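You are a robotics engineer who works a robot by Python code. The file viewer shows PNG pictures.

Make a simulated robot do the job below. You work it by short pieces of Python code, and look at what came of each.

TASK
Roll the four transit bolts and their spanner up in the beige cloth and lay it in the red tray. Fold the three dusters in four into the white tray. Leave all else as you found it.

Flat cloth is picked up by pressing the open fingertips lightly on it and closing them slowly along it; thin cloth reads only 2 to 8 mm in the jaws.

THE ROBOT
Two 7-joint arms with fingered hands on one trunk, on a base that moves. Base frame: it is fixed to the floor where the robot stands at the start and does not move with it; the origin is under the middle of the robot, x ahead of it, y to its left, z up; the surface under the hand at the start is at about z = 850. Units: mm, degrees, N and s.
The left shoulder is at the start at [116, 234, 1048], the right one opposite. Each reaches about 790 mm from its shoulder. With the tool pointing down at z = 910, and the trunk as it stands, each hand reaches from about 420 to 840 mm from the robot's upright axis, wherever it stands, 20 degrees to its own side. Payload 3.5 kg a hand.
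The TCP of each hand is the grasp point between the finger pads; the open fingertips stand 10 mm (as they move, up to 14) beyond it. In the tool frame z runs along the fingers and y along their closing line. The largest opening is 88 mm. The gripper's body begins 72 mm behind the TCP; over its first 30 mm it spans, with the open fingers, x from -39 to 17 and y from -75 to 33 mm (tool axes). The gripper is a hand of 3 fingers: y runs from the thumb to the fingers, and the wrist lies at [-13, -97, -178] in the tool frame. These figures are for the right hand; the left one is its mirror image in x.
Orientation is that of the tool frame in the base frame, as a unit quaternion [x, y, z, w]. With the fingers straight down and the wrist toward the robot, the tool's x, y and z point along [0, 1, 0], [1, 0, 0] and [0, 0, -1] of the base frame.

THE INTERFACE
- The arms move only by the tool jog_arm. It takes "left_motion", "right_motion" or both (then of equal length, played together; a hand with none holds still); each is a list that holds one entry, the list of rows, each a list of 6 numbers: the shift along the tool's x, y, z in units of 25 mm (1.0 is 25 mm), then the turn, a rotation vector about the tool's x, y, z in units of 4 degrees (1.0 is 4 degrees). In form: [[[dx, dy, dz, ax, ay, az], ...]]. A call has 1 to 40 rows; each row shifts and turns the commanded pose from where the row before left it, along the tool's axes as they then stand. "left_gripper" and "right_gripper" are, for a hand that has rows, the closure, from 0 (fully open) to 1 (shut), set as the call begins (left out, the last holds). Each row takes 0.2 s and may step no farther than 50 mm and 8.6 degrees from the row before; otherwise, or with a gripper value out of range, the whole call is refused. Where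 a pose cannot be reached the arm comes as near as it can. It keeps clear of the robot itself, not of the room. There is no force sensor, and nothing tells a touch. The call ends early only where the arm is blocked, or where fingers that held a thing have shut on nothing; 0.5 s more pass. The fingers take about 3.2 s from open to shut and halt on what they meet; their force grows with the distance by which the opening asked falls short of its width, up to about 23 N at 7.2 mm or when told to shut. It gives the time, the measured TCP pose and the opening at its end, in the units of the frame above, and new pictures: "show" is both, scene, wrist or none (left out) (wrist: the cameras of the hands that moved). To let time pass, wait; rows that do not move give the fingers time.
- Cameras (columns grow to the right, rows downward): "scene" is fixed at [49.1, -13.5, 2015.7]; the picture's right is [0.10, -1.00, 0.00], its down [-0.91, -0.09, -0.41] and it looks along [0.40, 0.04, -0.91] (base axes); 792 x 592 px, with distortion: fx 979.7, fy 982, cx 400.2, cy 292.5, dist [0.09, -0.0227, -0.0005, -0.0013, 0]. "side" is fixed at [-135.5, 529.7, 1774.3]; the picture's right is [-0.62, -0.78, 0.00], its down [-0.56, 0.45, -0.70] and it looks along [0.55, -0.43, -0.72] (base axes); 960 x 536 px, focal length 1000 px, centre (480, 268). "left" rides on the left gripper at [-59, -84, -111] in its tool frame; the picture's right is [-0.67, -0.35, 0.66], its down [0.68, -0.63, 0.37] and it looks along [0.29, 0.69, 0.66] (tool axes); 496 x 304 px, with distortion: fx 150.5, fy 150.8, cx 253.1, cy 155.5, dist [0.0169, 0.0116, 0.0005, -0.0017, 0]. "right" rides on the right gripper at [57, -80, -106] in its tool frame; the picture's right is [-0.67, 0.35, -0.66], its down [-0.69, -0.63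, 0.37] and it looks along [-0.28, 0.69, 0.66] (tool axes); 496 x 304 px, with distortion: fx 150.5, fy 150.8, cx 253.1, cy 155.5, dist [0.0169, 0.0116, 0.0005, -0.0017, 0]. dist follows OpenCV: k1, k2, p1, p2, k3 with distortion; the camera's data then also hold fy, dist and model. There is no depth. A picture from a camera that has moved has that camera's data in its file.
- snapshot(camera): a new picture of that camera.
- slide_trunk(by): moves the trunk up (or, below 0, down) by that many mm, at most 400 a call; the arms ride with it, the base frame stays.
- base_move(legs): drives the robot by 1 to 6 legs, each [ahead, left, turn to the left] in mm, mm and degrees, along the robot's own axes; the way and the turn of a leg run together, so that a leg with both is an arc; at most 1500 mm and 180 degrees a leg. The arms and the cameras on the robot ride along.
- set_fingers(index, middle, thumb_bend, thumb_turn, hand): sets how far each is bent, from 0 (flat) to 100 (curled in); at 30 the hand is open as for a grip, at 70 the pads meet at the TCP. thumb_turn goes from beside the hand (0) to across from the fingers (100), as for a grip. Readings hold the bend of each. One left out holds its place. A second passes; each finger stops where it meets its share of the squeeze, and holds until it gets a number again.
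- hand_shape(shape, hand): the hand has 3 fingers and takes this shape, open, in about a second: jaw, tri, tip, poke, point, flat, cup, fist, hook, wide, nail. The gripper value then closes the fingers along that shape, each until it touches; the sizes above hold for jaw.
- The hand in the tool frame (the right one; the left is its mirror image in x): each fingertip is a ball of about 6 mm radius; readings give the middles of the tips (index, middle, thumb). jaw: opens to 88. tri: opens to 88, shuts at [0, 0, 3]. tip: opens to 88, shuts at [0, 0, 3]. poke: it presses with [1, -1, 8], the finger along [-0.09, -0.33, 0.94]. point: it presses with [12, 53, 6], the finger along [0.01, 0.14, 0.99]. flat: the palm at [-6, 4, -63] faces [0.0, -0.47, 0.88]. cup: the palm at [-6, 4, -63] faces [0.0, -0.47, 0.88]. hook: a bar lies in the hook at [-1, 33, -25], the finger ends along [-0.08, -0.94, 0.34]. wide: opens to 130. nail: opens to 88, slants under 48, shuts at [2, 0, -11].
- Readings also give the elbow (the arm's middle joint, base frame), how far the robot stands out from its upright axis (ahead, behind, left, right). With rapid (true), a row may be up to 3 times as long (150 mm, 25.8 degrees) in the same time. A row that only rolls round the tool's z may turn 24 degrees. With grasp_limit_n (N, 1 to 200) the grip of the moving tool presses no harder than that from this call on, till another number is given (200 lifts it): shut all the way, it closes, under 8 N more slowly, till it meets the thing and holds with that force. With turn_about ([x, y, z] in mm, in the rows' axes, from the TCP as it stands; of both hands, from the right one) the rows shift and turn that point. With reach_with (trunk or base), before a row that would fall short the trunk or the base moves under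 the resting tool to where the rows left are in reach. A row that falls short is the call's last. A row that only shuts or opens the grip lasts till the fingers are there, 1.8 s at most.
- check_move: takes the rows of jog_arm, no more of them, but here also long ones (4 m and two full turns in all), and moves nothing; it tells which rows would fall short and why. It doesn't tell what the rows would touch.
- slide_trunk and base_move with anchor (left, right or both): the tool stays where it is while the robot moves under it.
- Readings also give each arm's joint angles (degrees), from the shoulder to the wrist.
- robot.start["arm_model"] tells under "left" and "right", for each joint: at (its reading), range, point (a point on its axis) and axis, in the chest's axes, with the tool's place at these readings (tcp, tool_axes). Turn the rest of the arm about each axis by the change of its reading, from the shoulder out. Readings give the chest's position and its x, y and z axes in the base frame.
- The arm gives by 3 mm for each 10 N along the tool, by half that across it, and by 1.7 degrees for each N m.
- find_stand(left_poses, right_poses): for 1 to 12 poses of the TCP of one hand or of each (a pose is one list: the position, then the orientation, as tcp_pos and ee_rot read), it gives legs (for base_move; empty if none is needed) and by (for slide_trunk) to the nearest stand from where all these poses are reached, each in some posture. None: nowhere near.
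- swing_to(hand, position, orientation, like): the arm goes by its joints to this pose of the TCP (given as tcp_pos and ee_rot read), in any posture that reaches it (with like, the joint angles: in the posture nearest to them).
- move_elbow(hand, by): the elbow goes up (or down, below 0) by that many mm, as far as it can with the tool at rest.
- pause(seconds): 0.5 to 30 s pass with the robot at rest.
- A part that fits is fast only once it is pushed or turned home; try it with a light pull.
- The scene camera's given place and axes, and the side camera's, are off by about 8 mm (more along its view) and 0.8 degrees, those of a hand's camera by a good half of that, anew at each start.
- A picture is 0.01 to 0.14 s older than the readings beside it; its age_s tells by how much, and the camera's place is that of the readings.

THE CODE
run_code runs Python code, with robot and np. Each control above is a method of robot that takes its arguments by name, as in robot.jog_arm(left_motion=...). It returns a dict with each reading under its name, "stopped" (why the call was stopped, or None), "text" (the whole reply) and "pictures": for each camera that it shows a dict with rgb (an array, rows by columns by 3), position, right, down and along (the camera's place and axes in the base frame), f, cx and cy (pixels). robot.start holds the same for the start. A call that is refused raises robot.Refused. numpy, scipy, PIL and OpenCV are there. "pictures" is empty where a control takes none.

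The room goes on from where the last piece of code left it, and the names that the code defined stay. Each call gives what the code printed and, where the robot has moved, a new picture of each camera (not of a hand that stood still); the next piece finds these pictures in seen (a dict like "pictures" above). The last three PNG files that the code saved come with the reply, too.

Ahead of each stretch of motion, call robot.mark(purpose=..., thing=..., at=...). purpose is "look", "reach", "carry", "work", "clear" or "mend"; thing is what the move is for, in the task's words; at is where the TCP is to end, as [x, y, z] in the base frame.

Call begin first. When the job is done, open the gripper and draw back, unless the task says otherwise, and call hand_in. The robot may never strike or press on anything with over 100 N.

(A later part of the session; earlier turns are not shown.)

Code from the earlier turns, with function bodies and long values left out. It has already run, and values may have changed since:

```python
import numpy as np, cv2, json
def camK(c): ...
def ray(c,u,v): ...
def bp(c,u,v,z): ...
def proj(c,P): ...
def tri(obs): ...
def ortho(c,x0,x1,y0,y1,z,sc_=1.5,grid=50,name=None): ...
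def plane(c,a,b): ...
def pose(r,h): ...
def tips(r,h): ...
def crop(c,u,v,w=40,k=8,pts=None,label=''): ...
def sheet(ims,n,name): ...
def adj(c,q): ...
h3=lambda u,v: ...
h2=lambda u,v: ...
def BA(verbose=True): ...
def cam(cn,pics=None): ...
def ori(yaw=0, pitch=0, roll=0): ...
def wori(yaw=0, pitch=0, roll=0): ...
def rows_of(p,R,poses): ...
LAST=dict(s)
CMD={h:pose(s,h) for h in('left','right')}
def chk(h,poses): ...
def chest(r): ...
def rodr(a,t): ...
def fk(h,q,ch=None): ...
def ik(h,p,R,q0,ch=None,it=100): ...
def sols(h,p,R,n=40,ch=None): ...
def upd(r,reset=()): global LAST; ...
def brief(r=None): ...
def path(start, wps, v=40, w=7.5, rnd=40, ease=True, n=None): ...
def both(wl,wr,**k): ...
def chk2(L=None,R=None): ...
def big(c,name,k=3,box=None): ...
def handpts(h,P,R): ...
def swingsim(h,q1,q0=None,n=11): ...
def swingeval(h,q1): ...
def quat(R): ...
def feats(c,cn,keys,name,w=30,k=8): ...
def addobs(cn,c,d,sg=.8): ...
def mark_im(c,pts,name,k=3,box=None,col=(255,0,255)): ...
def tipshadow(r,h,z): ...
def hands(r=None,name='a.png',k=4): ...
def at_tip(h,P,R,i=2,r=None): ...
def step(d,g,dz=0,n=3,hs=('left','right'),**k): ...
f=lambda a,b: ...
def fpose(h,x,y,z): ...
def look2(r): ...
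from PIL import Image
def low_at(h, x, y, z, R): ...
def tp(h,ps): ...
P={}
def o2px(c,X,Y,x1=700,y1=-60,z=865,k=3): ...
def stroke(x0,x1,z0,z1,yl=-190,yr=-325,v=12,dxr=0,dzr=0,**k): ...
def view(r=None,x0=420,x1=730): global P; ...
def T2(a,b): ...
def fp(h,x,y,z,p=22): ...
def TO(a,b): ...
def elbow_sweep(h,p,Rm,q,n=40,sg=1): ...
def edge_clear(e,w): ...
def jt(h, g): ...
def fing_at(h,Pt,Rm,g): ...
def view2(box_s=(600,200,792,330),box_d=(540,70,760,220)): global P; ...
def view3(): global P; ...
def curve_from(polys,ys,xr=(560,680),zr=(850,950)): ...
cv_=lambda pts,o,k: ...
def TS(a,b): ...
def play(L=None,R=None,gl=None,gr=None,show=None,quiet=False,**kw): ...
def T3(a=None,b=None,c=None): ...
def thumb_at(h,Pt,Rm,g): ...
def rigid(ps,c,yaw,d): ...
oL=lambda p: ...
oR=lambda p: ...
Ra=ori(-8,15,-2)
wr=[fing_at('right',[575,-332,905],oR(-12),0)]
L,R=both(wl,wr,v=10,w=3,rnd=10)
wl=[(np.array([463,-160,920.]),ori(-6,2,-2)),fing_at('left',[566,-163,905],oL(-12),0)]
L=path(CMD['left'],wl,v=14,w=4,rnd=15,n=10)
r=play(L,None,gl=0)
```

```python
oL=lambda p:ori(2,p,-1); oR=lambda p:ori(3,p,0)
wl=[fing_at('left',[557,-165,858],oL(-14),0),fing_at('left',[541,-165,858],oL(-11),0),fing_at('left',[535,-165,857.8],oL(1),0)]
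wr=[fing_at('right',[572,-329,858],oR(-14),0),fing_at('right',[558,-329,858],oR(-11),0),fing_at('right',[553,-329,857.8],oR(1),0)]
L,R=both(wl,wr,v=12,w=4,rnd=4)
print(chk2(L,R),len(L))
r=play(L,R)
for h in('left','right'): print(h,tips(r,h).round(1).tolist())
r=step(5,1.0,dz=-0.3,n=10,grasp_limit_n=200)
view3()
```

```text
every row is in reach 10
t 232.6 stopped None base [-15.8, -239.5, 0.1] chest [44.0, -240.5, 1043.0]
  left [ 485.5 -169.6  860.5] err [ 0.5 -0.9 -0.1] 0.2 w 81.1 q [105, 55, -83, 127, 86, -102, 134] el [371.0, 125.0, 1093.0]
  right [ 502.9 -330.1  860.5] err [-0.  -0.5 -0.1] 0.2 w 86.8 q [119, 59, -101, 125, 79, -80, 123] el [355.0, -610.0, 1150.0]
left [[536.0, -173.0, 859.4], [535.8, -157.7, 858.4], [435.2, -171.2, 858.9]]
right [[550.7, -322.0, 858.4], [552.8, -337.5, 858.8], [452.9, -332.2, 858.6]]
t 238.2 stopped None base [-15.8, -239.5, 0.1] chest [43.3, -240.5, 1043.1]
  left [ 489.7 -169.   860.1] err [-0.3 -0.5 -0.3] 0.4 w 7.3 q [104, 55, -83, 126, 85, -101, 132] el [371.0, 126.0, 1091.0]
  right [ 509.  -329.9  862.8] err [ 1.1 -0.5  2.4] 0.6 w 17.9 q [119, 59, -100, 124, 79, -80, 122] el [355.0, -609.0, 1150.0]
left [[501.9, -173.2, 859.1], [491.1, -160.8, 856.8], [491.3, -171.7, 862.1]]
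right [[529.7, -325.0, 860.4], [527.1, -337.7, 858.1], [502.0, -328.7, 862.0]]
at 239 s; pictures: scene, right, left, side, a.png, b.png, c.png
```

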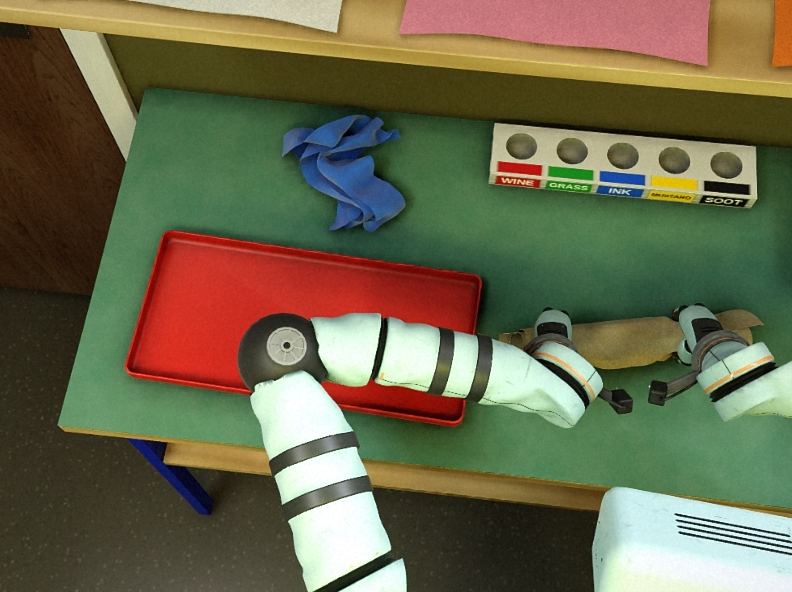

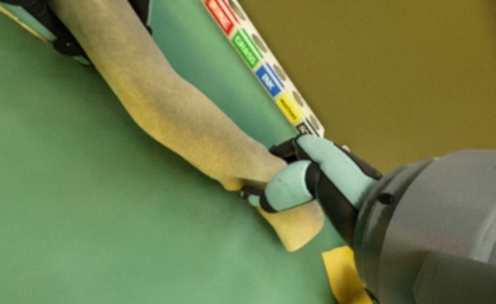

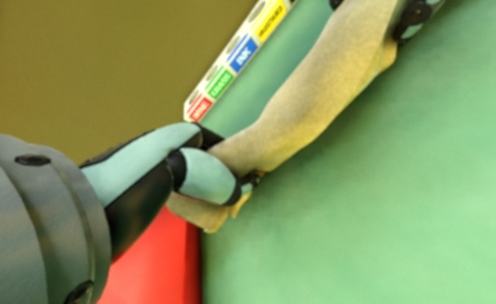

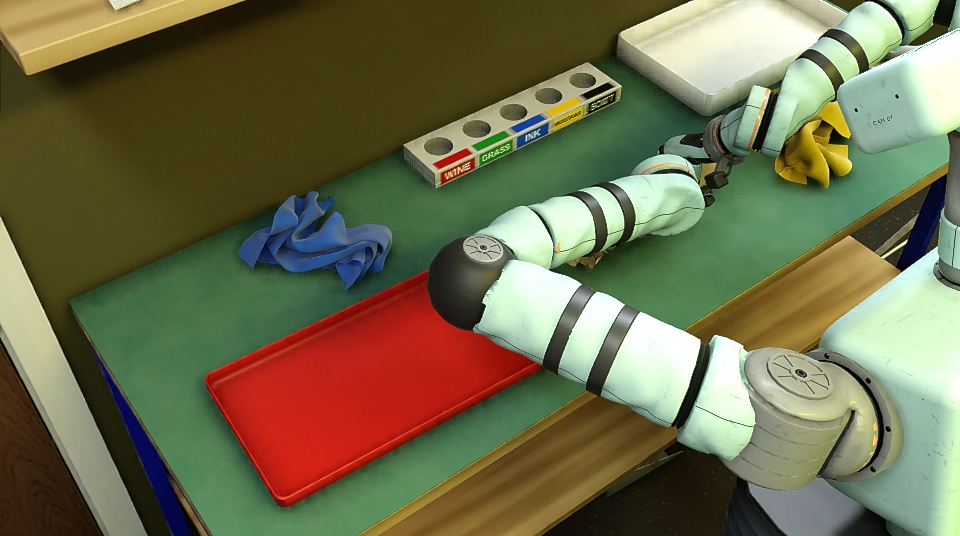

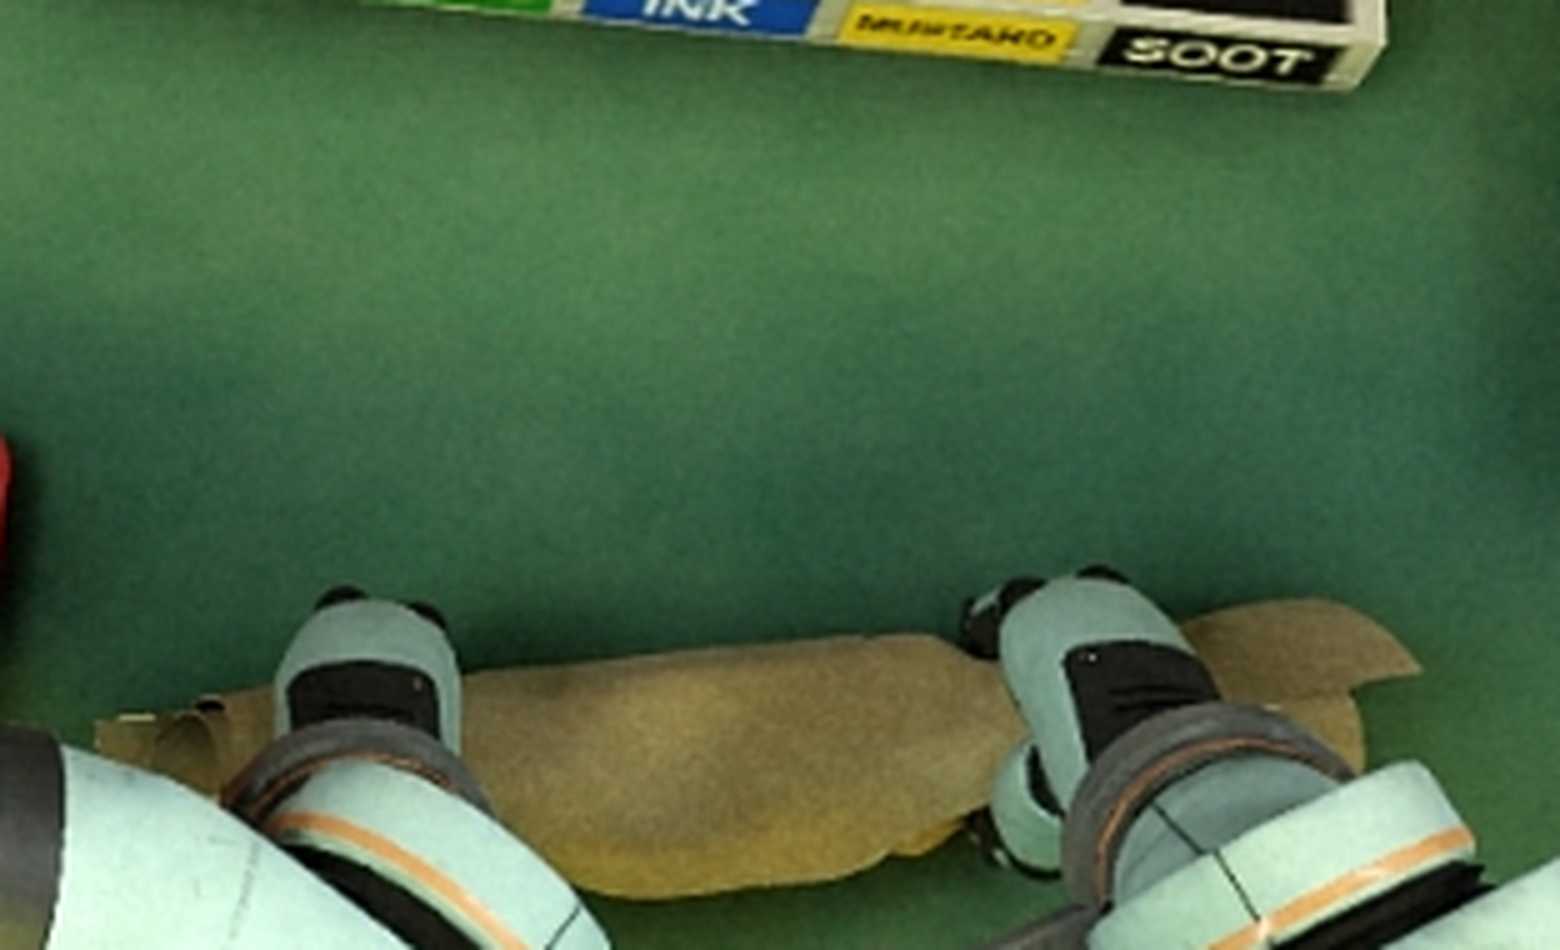

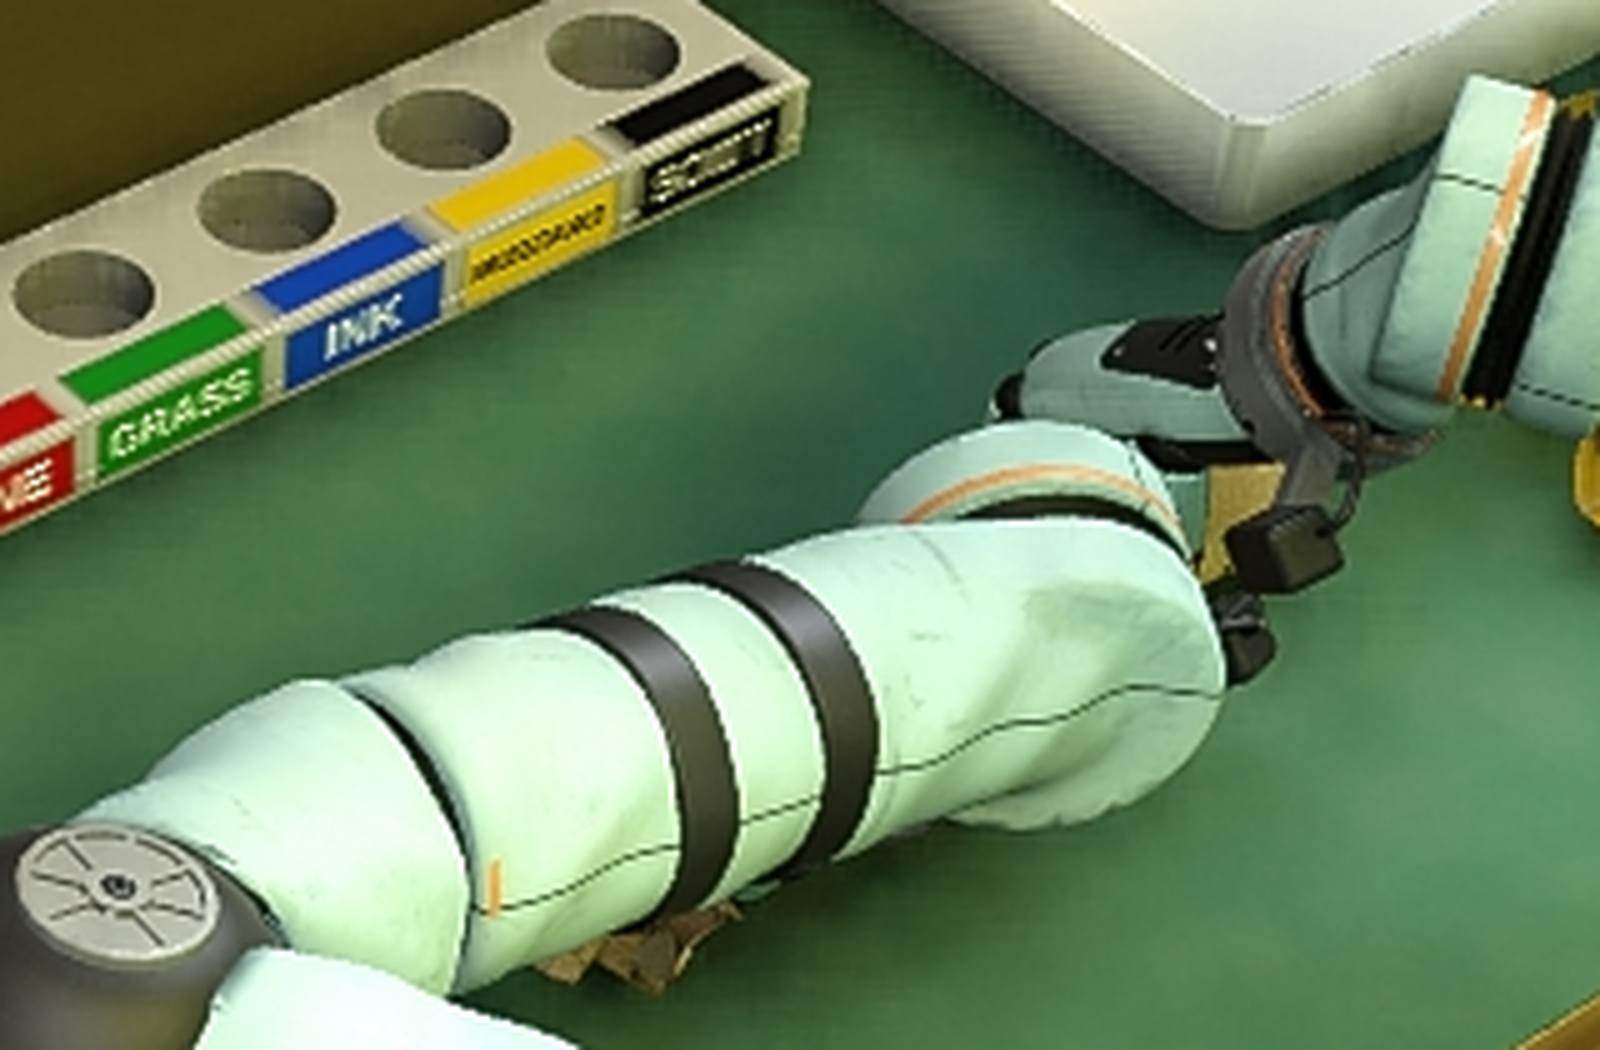

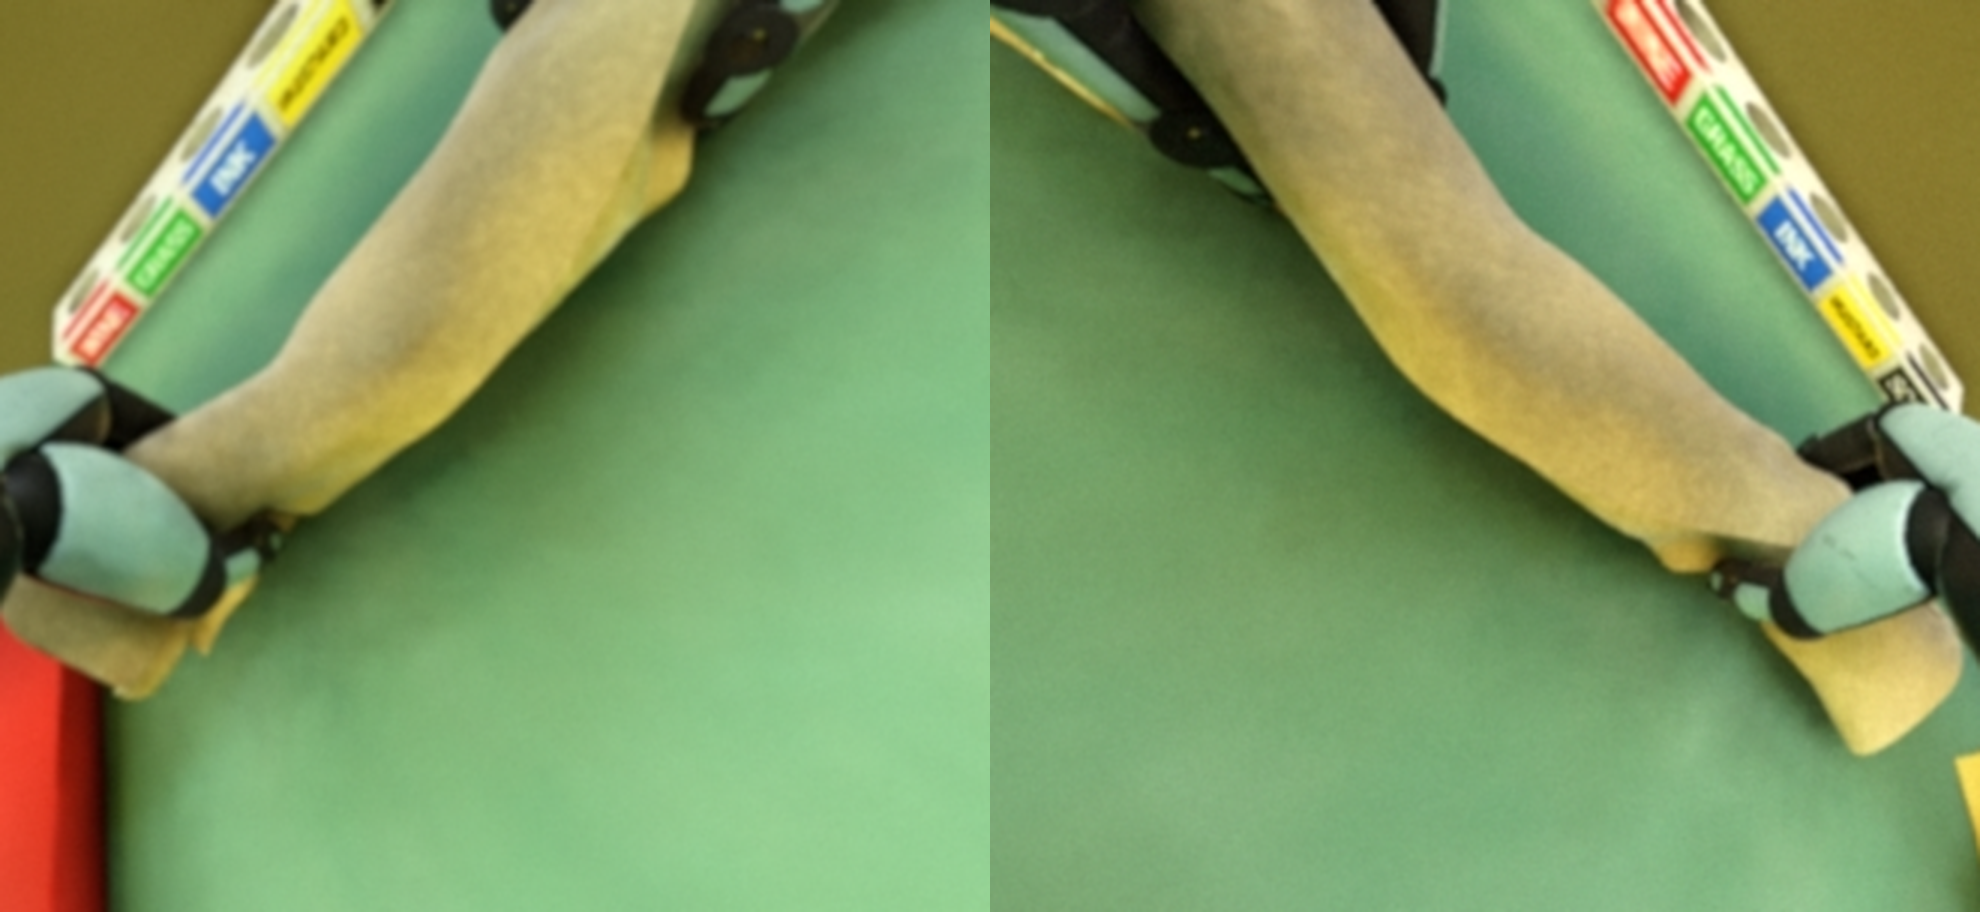

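```python
import inspect
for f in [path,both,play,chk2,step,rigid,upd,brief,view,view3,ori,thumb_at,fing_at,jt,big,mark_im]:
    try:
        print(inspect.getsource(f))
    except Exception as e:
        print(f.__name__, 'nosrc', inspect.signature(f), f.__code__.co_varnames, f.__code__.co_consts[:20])
print(CMD)
print(LAST['text'][:3000])
```

```text
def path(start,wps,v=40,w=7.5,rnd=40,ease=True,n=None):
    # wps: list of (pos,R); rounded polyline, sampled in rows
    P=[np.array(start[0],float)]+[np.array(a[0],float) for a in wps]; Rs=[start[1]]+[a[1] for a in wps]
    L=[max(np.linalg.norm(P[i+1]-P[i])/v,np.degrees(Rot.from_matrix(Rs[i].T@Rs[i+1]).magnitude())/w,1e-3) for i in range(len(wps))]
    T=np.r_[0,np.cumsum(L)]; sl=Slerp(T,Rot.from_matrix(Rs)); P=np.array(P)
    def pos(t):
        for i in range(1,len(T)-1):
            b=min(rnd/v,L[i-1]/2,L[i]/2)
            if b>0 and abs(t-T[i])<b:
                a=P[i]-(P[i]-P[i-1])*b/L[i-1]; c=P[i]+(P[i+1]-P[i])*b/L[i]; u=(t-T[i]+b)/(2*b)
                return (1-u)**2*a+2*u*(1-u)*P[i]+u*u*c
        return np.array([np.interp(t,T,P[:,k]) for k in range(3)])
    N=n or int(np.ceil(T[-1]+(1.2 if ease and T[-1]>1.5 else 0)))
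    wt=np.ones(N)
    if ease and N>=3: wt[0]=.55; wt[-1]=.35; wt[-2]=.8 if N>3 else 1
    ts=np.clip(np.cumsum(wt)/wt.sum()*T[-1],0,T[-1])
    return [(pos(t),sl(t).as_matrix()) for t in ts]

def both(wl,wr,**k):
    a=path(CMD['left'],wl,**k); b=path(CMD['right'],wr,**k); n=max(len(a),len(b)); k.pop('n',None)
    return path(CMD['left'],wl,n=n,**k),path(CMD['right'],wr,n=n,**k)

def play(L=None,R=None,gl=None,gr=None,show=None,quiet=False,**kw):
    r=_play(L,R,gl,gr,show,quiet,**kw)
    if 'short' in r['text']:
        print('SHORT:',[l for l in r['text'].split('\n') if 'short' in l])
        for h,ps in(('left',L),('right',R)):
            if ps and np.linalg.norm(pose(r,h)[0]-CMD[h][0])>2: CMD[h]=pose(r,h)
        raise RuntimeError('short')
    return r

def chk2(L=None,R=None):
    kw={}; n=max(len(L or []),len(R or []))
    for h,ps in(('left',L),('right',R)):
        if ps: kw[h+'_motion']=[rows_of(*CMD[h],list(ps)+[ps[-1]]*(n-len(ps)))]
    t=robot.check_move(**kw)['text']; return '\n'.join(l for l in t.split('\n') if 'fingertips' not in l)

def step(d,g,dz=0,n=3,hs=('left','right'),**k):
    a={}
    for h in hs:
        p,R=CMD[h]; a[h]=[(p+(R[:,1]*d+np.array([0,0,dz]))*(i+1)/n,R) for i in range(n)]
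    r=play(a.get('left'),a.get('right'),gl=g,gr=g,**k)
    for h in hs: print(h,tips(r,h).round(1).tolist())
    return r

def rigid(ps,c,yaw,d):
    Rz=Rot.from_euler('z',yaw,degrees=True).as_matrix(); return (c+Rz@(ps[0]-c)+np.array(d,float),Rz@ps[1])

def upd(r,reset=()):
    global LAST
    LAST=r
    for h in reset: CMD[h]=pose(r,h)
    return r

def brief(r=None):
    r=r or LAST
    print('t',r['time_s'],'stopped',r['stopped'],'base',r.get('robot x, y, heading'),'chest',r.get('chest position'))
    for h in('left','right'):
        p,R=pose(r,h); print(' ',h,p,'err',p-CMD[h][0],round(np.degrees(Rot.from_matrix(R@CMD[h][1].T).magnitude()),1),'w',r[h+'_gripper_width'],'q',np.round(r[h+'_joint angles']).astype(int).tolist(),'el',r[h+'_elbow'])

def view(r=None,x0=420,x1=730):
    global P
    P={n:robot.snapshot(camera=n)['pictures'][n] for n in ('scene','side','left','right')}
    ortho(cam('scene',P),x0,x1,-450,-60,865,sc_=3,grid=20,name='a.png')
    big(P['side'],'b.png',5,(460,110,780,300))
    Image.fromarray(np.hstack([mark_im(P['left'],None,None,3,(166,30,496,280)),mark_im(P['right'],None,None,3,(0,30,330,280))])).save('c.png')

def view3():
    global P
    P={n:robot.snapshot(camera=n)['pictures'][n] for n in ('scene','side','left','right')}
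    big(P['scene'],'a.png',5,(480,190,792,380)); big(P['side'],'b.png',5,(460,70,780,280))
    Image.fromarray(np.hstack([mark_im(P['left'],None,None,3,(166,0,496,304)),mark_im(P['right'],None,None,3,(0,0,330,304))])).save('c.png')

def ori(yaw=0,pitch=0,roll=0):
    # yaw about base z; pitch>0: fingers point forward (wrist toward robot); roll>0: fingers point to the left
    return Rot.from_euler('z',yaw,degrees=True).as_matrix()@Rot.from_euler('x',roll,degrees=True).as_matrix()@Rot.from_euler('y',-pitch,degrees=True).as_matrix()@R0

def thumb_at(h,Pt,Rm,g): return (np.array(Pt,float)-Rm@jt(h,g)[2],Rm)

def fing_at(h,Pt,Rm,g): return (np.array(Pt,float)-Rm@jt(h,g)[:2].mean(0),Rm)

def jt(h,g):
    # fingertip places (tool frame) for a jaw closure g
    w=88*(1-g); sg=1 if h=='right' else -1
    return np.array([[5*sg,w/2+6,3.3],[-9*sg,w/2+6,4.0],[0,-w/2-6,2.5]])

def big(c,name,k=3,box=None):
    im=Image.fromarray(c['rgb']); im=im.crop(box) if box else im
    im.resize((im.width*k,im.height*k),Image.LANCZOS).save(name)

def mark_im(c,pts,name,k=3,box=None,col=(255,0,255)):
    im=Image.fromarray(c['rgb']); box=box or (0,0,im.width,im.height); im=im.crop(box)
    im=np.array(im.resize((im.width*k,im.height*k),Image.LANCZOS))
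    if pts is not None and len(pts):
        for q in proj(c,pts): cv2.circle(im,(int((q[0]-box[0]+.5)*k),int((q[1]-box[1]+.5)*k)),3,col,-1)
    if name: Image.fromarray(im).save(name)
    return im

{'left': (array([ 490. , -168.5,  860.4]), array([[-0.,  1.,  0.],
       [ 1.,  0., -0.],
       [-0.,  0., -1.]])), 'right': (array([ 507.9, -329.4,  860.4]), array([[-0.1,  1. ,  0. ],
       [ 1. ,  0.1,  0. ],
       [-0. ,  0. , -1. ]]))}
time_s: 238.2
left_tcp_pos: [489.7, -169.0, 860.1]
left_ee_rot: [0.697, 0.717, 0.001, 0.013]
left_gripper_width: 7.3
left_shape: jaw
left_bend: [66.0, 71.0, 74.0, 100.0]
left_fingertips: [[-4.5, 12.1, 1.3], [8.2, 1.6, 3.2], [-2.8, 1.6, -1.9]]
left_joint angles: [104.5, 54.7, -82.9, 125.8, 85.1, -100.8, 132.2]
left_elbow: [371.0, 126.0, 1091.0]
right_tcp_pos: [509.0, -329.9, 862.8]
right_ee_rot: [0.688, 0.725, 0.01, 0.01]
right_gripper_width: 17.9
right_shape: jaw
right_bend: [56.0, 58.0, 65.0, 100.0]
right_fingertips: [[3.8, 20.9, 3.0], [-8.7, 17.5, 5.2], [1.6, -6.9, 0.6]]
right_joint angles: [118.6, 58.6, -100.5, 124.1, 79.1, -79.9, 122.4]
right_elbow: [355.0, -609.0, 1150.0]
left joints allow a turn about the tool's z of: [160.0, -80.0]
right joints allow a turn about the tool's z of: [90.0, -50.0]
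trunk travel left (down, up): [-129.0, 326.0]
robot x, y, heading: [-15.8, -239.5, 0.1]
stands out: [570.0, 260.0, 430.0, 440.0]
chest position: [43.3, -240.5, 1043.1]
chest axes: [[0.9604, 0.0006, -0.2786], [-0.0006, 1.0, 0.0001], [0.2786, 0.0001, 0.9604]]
at 239 s; pictures: none, as the robot has not moved
```

```python
view3()
robot.mark(purpose="carry",thing="the beige cloth roll with the bolts and spanner",at=[499,-249,880])
L=[(CMD['left'][0]+[0,0,z],CMD['left'][1]) for z in (3,7,12,17,21)]
R=[(CMD['right'][0]+[0,0,z],CMD['right'][1]) for z in (3,7,12,17,21)]
print(chk2(L,R))
r=play(L,R); brief()
for h in hands: print(tips(r,h).round(1))
view3()
```

```text
every row is in reach
t 240.1 stopped None base [-15.8, -239.5, 0.1] chest [44.2, -240.5, 1043.4]
  left [ 490.7 -169.1  881.1] err [ 0.7 -0.6 -0.3] 0.3 w 7.0 q [107, 56, -82, 126, 89, -102, 132] el [368.0, 126.0, 1106.0]
  right [ 508.9 -330.3  881.4] err [ 1.  -0.9  0. ] 0.1 w 16.1 q [122, 60, -100, 124, 83, -79, 120] el [349.0, -610.0, 1164.0]
t 240.1 stopped None base [-15.8, -239.5, 0.1] chest [44.2, -240.5, 1043.4]
  left [ 490.7 -169.1  881.1] err [ 0.7 -0.6 -0.3] 0.3 w 7.0 q [107, 56, -82, 126, 89, -102, 132] el [368.0, 126.0, 1106.0]
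  right [ 508.9 -330.3  881.4] err [ 1.  -0.9  0. ] 0.1 w 16.1 q [122, 60, -100, 124, 83, -79, 120] el [349.0, -610.0, 1164.0]
Traceback (most recent call last):
  File "code112", line 7, in <module>
    for h in hands: print(tips(r,h).round(1))
             ^^^^^
TypeError: 'function' object is not iterable
at 240 s; pictures: scene, right, left, side, a.png, b.png, c.png
```

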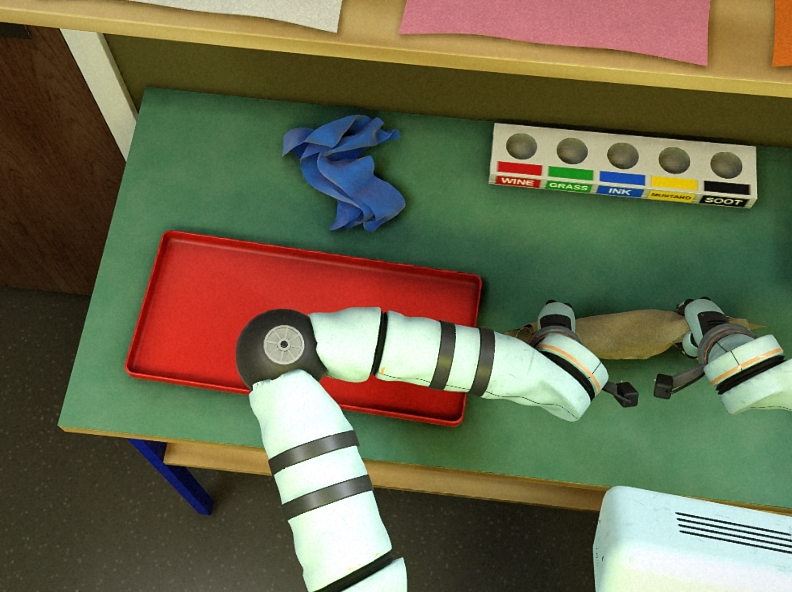

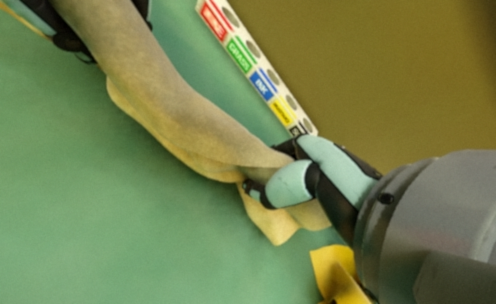

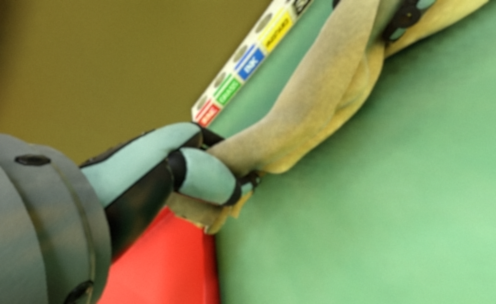

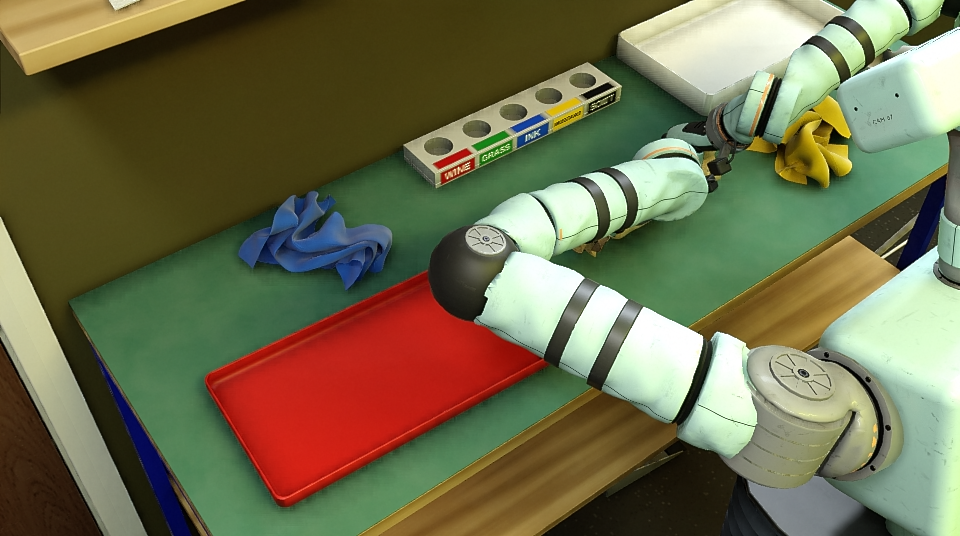

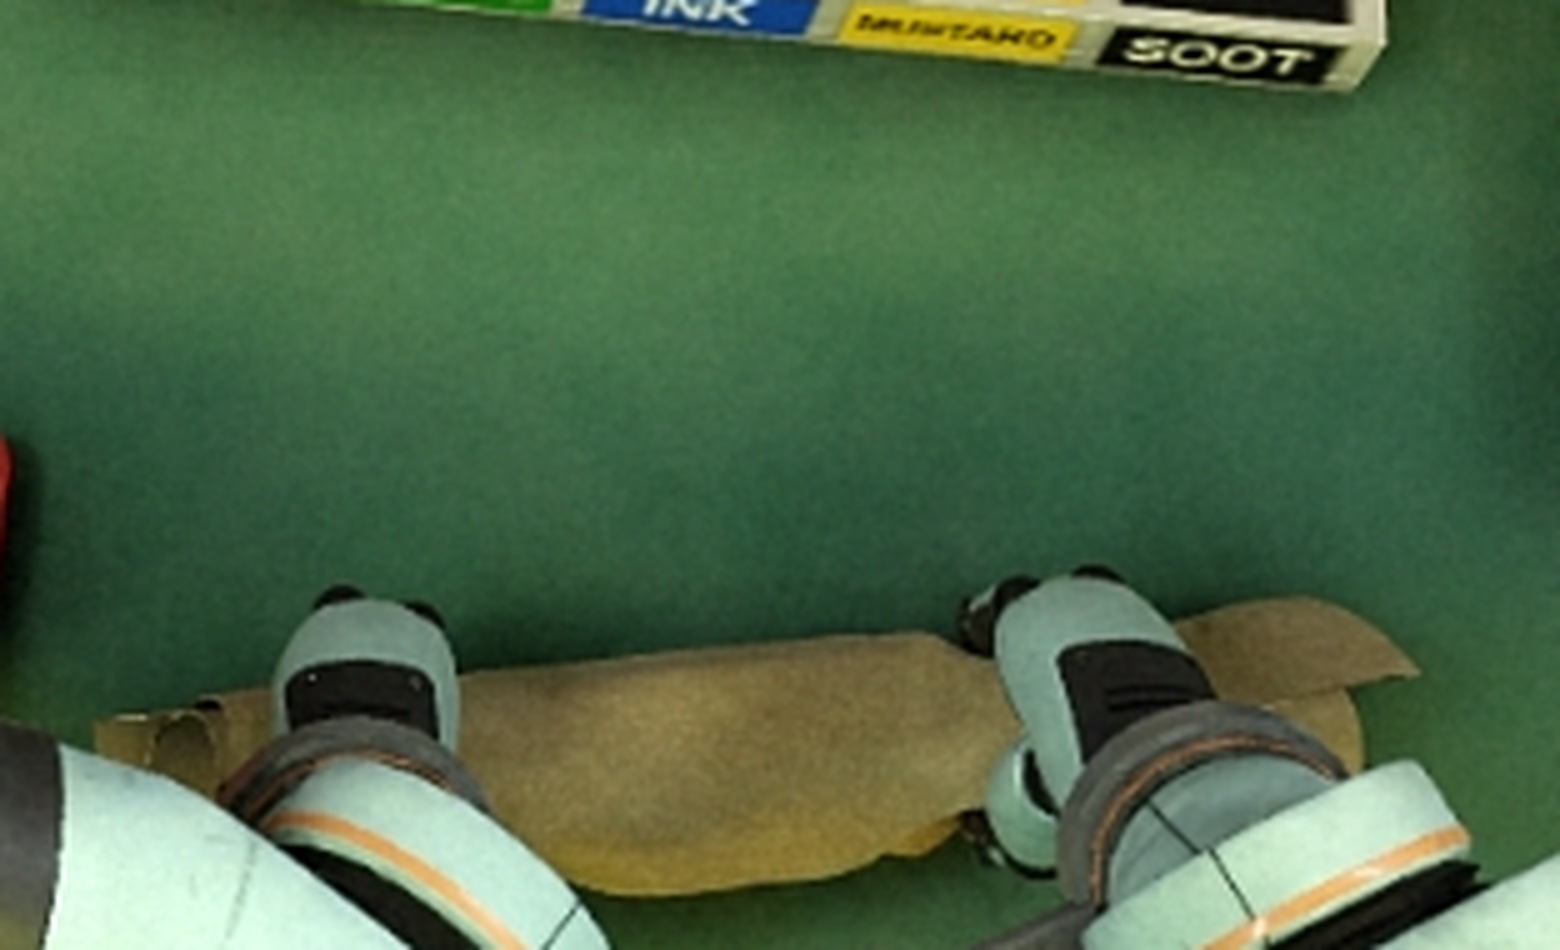

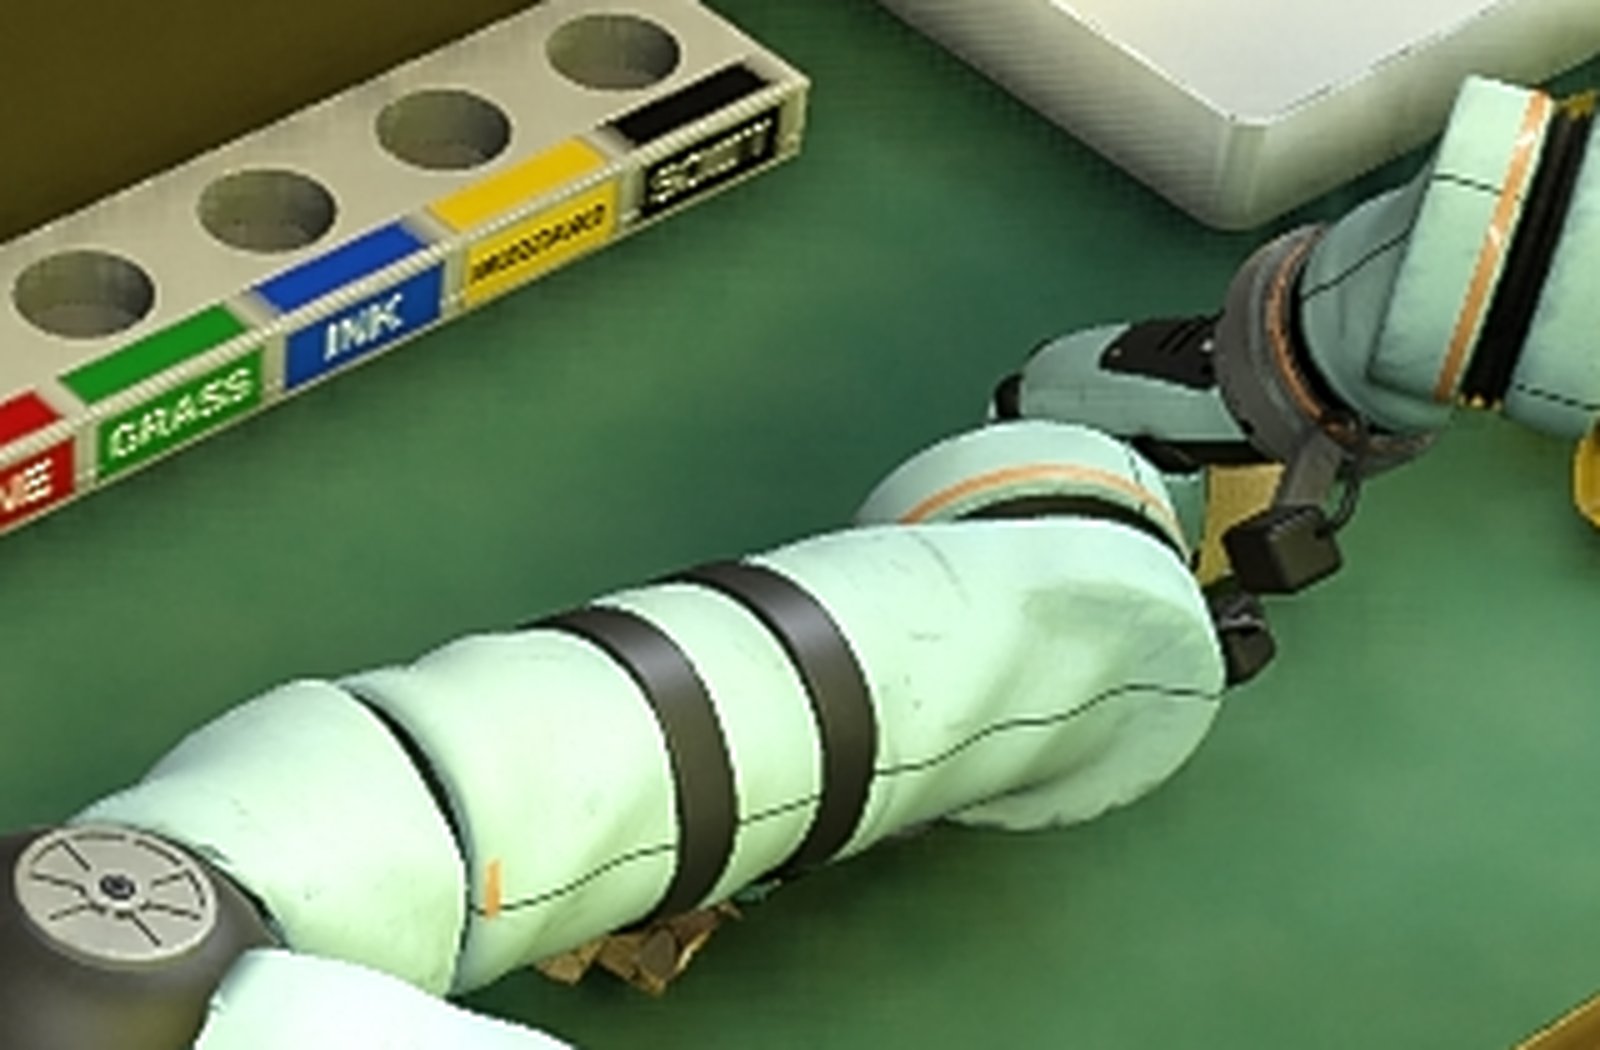

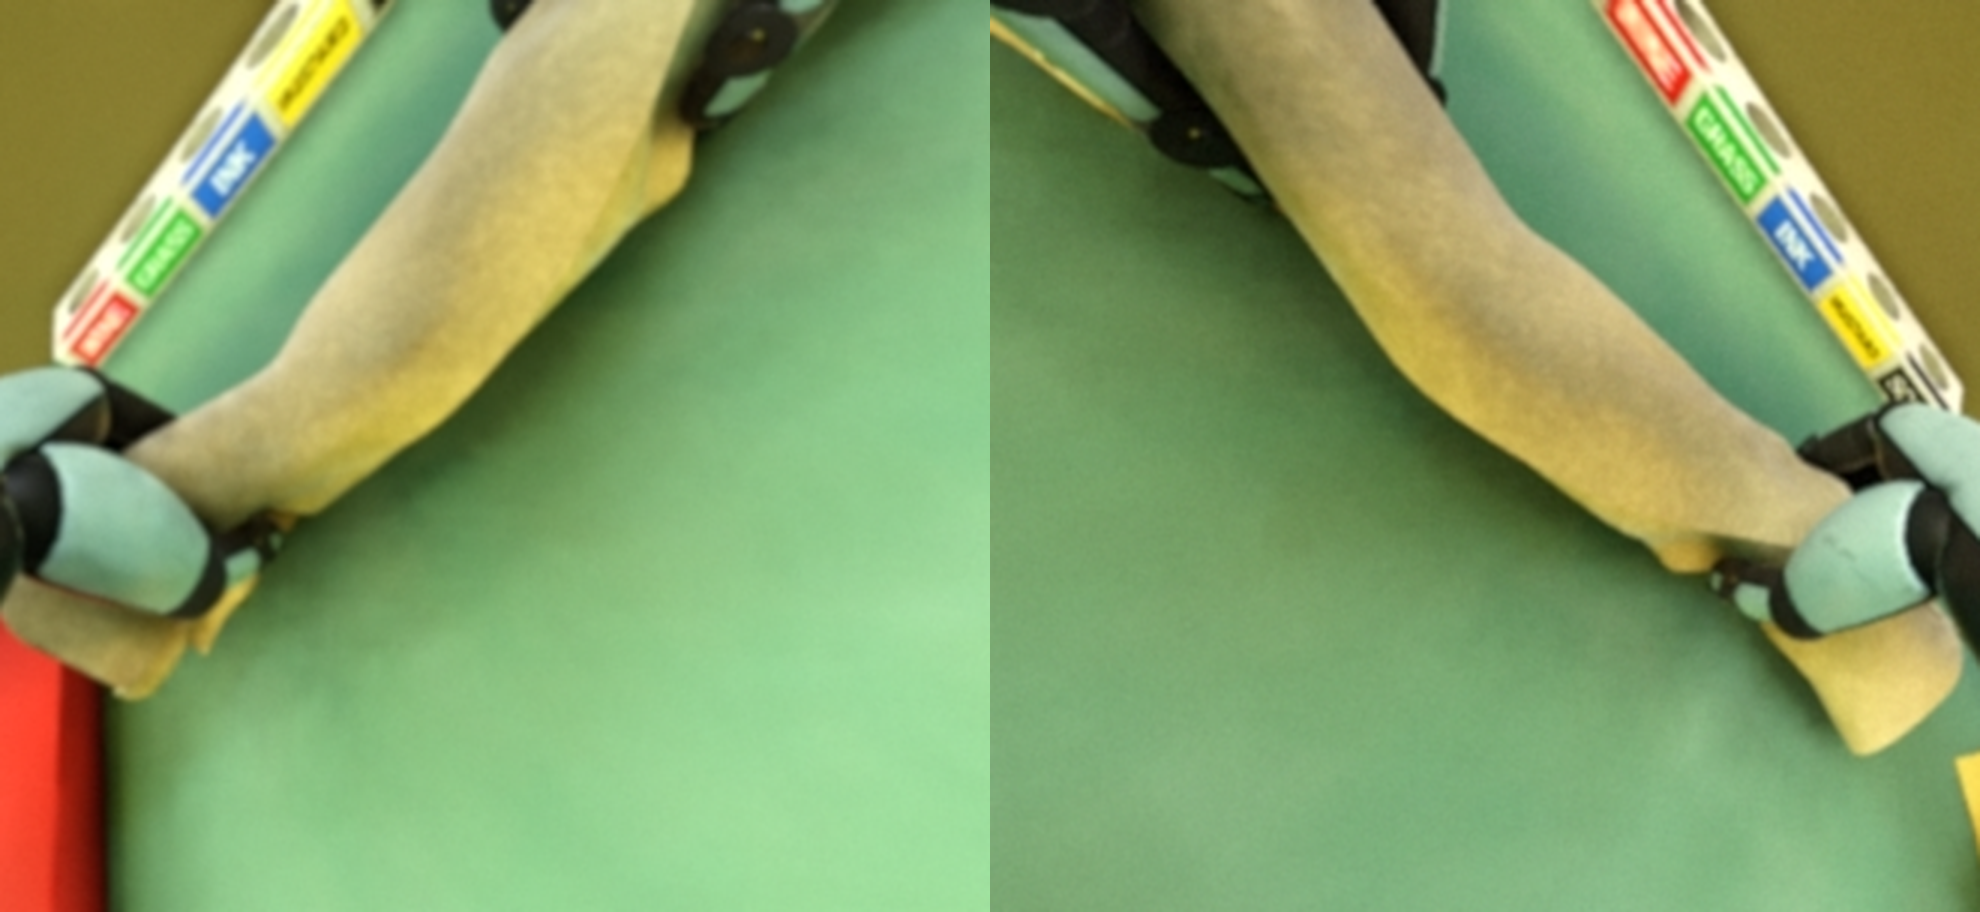

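```python
for h in ('left','right'): print(tips(r,h).round(1))
view3()
```

```text
[[ 503.9 -174.1  879.3]
 [ 489.2 -159.1  878.3]
 [ 492.4 -171.8  883.1]]
[[ 528.8 -325.3  880.3]
 [ 520.6 -339.6  877.4]
 [ 505.2 -328.3  880.8]]
at 241 s; pictures: a.png, b.png, c.png
```

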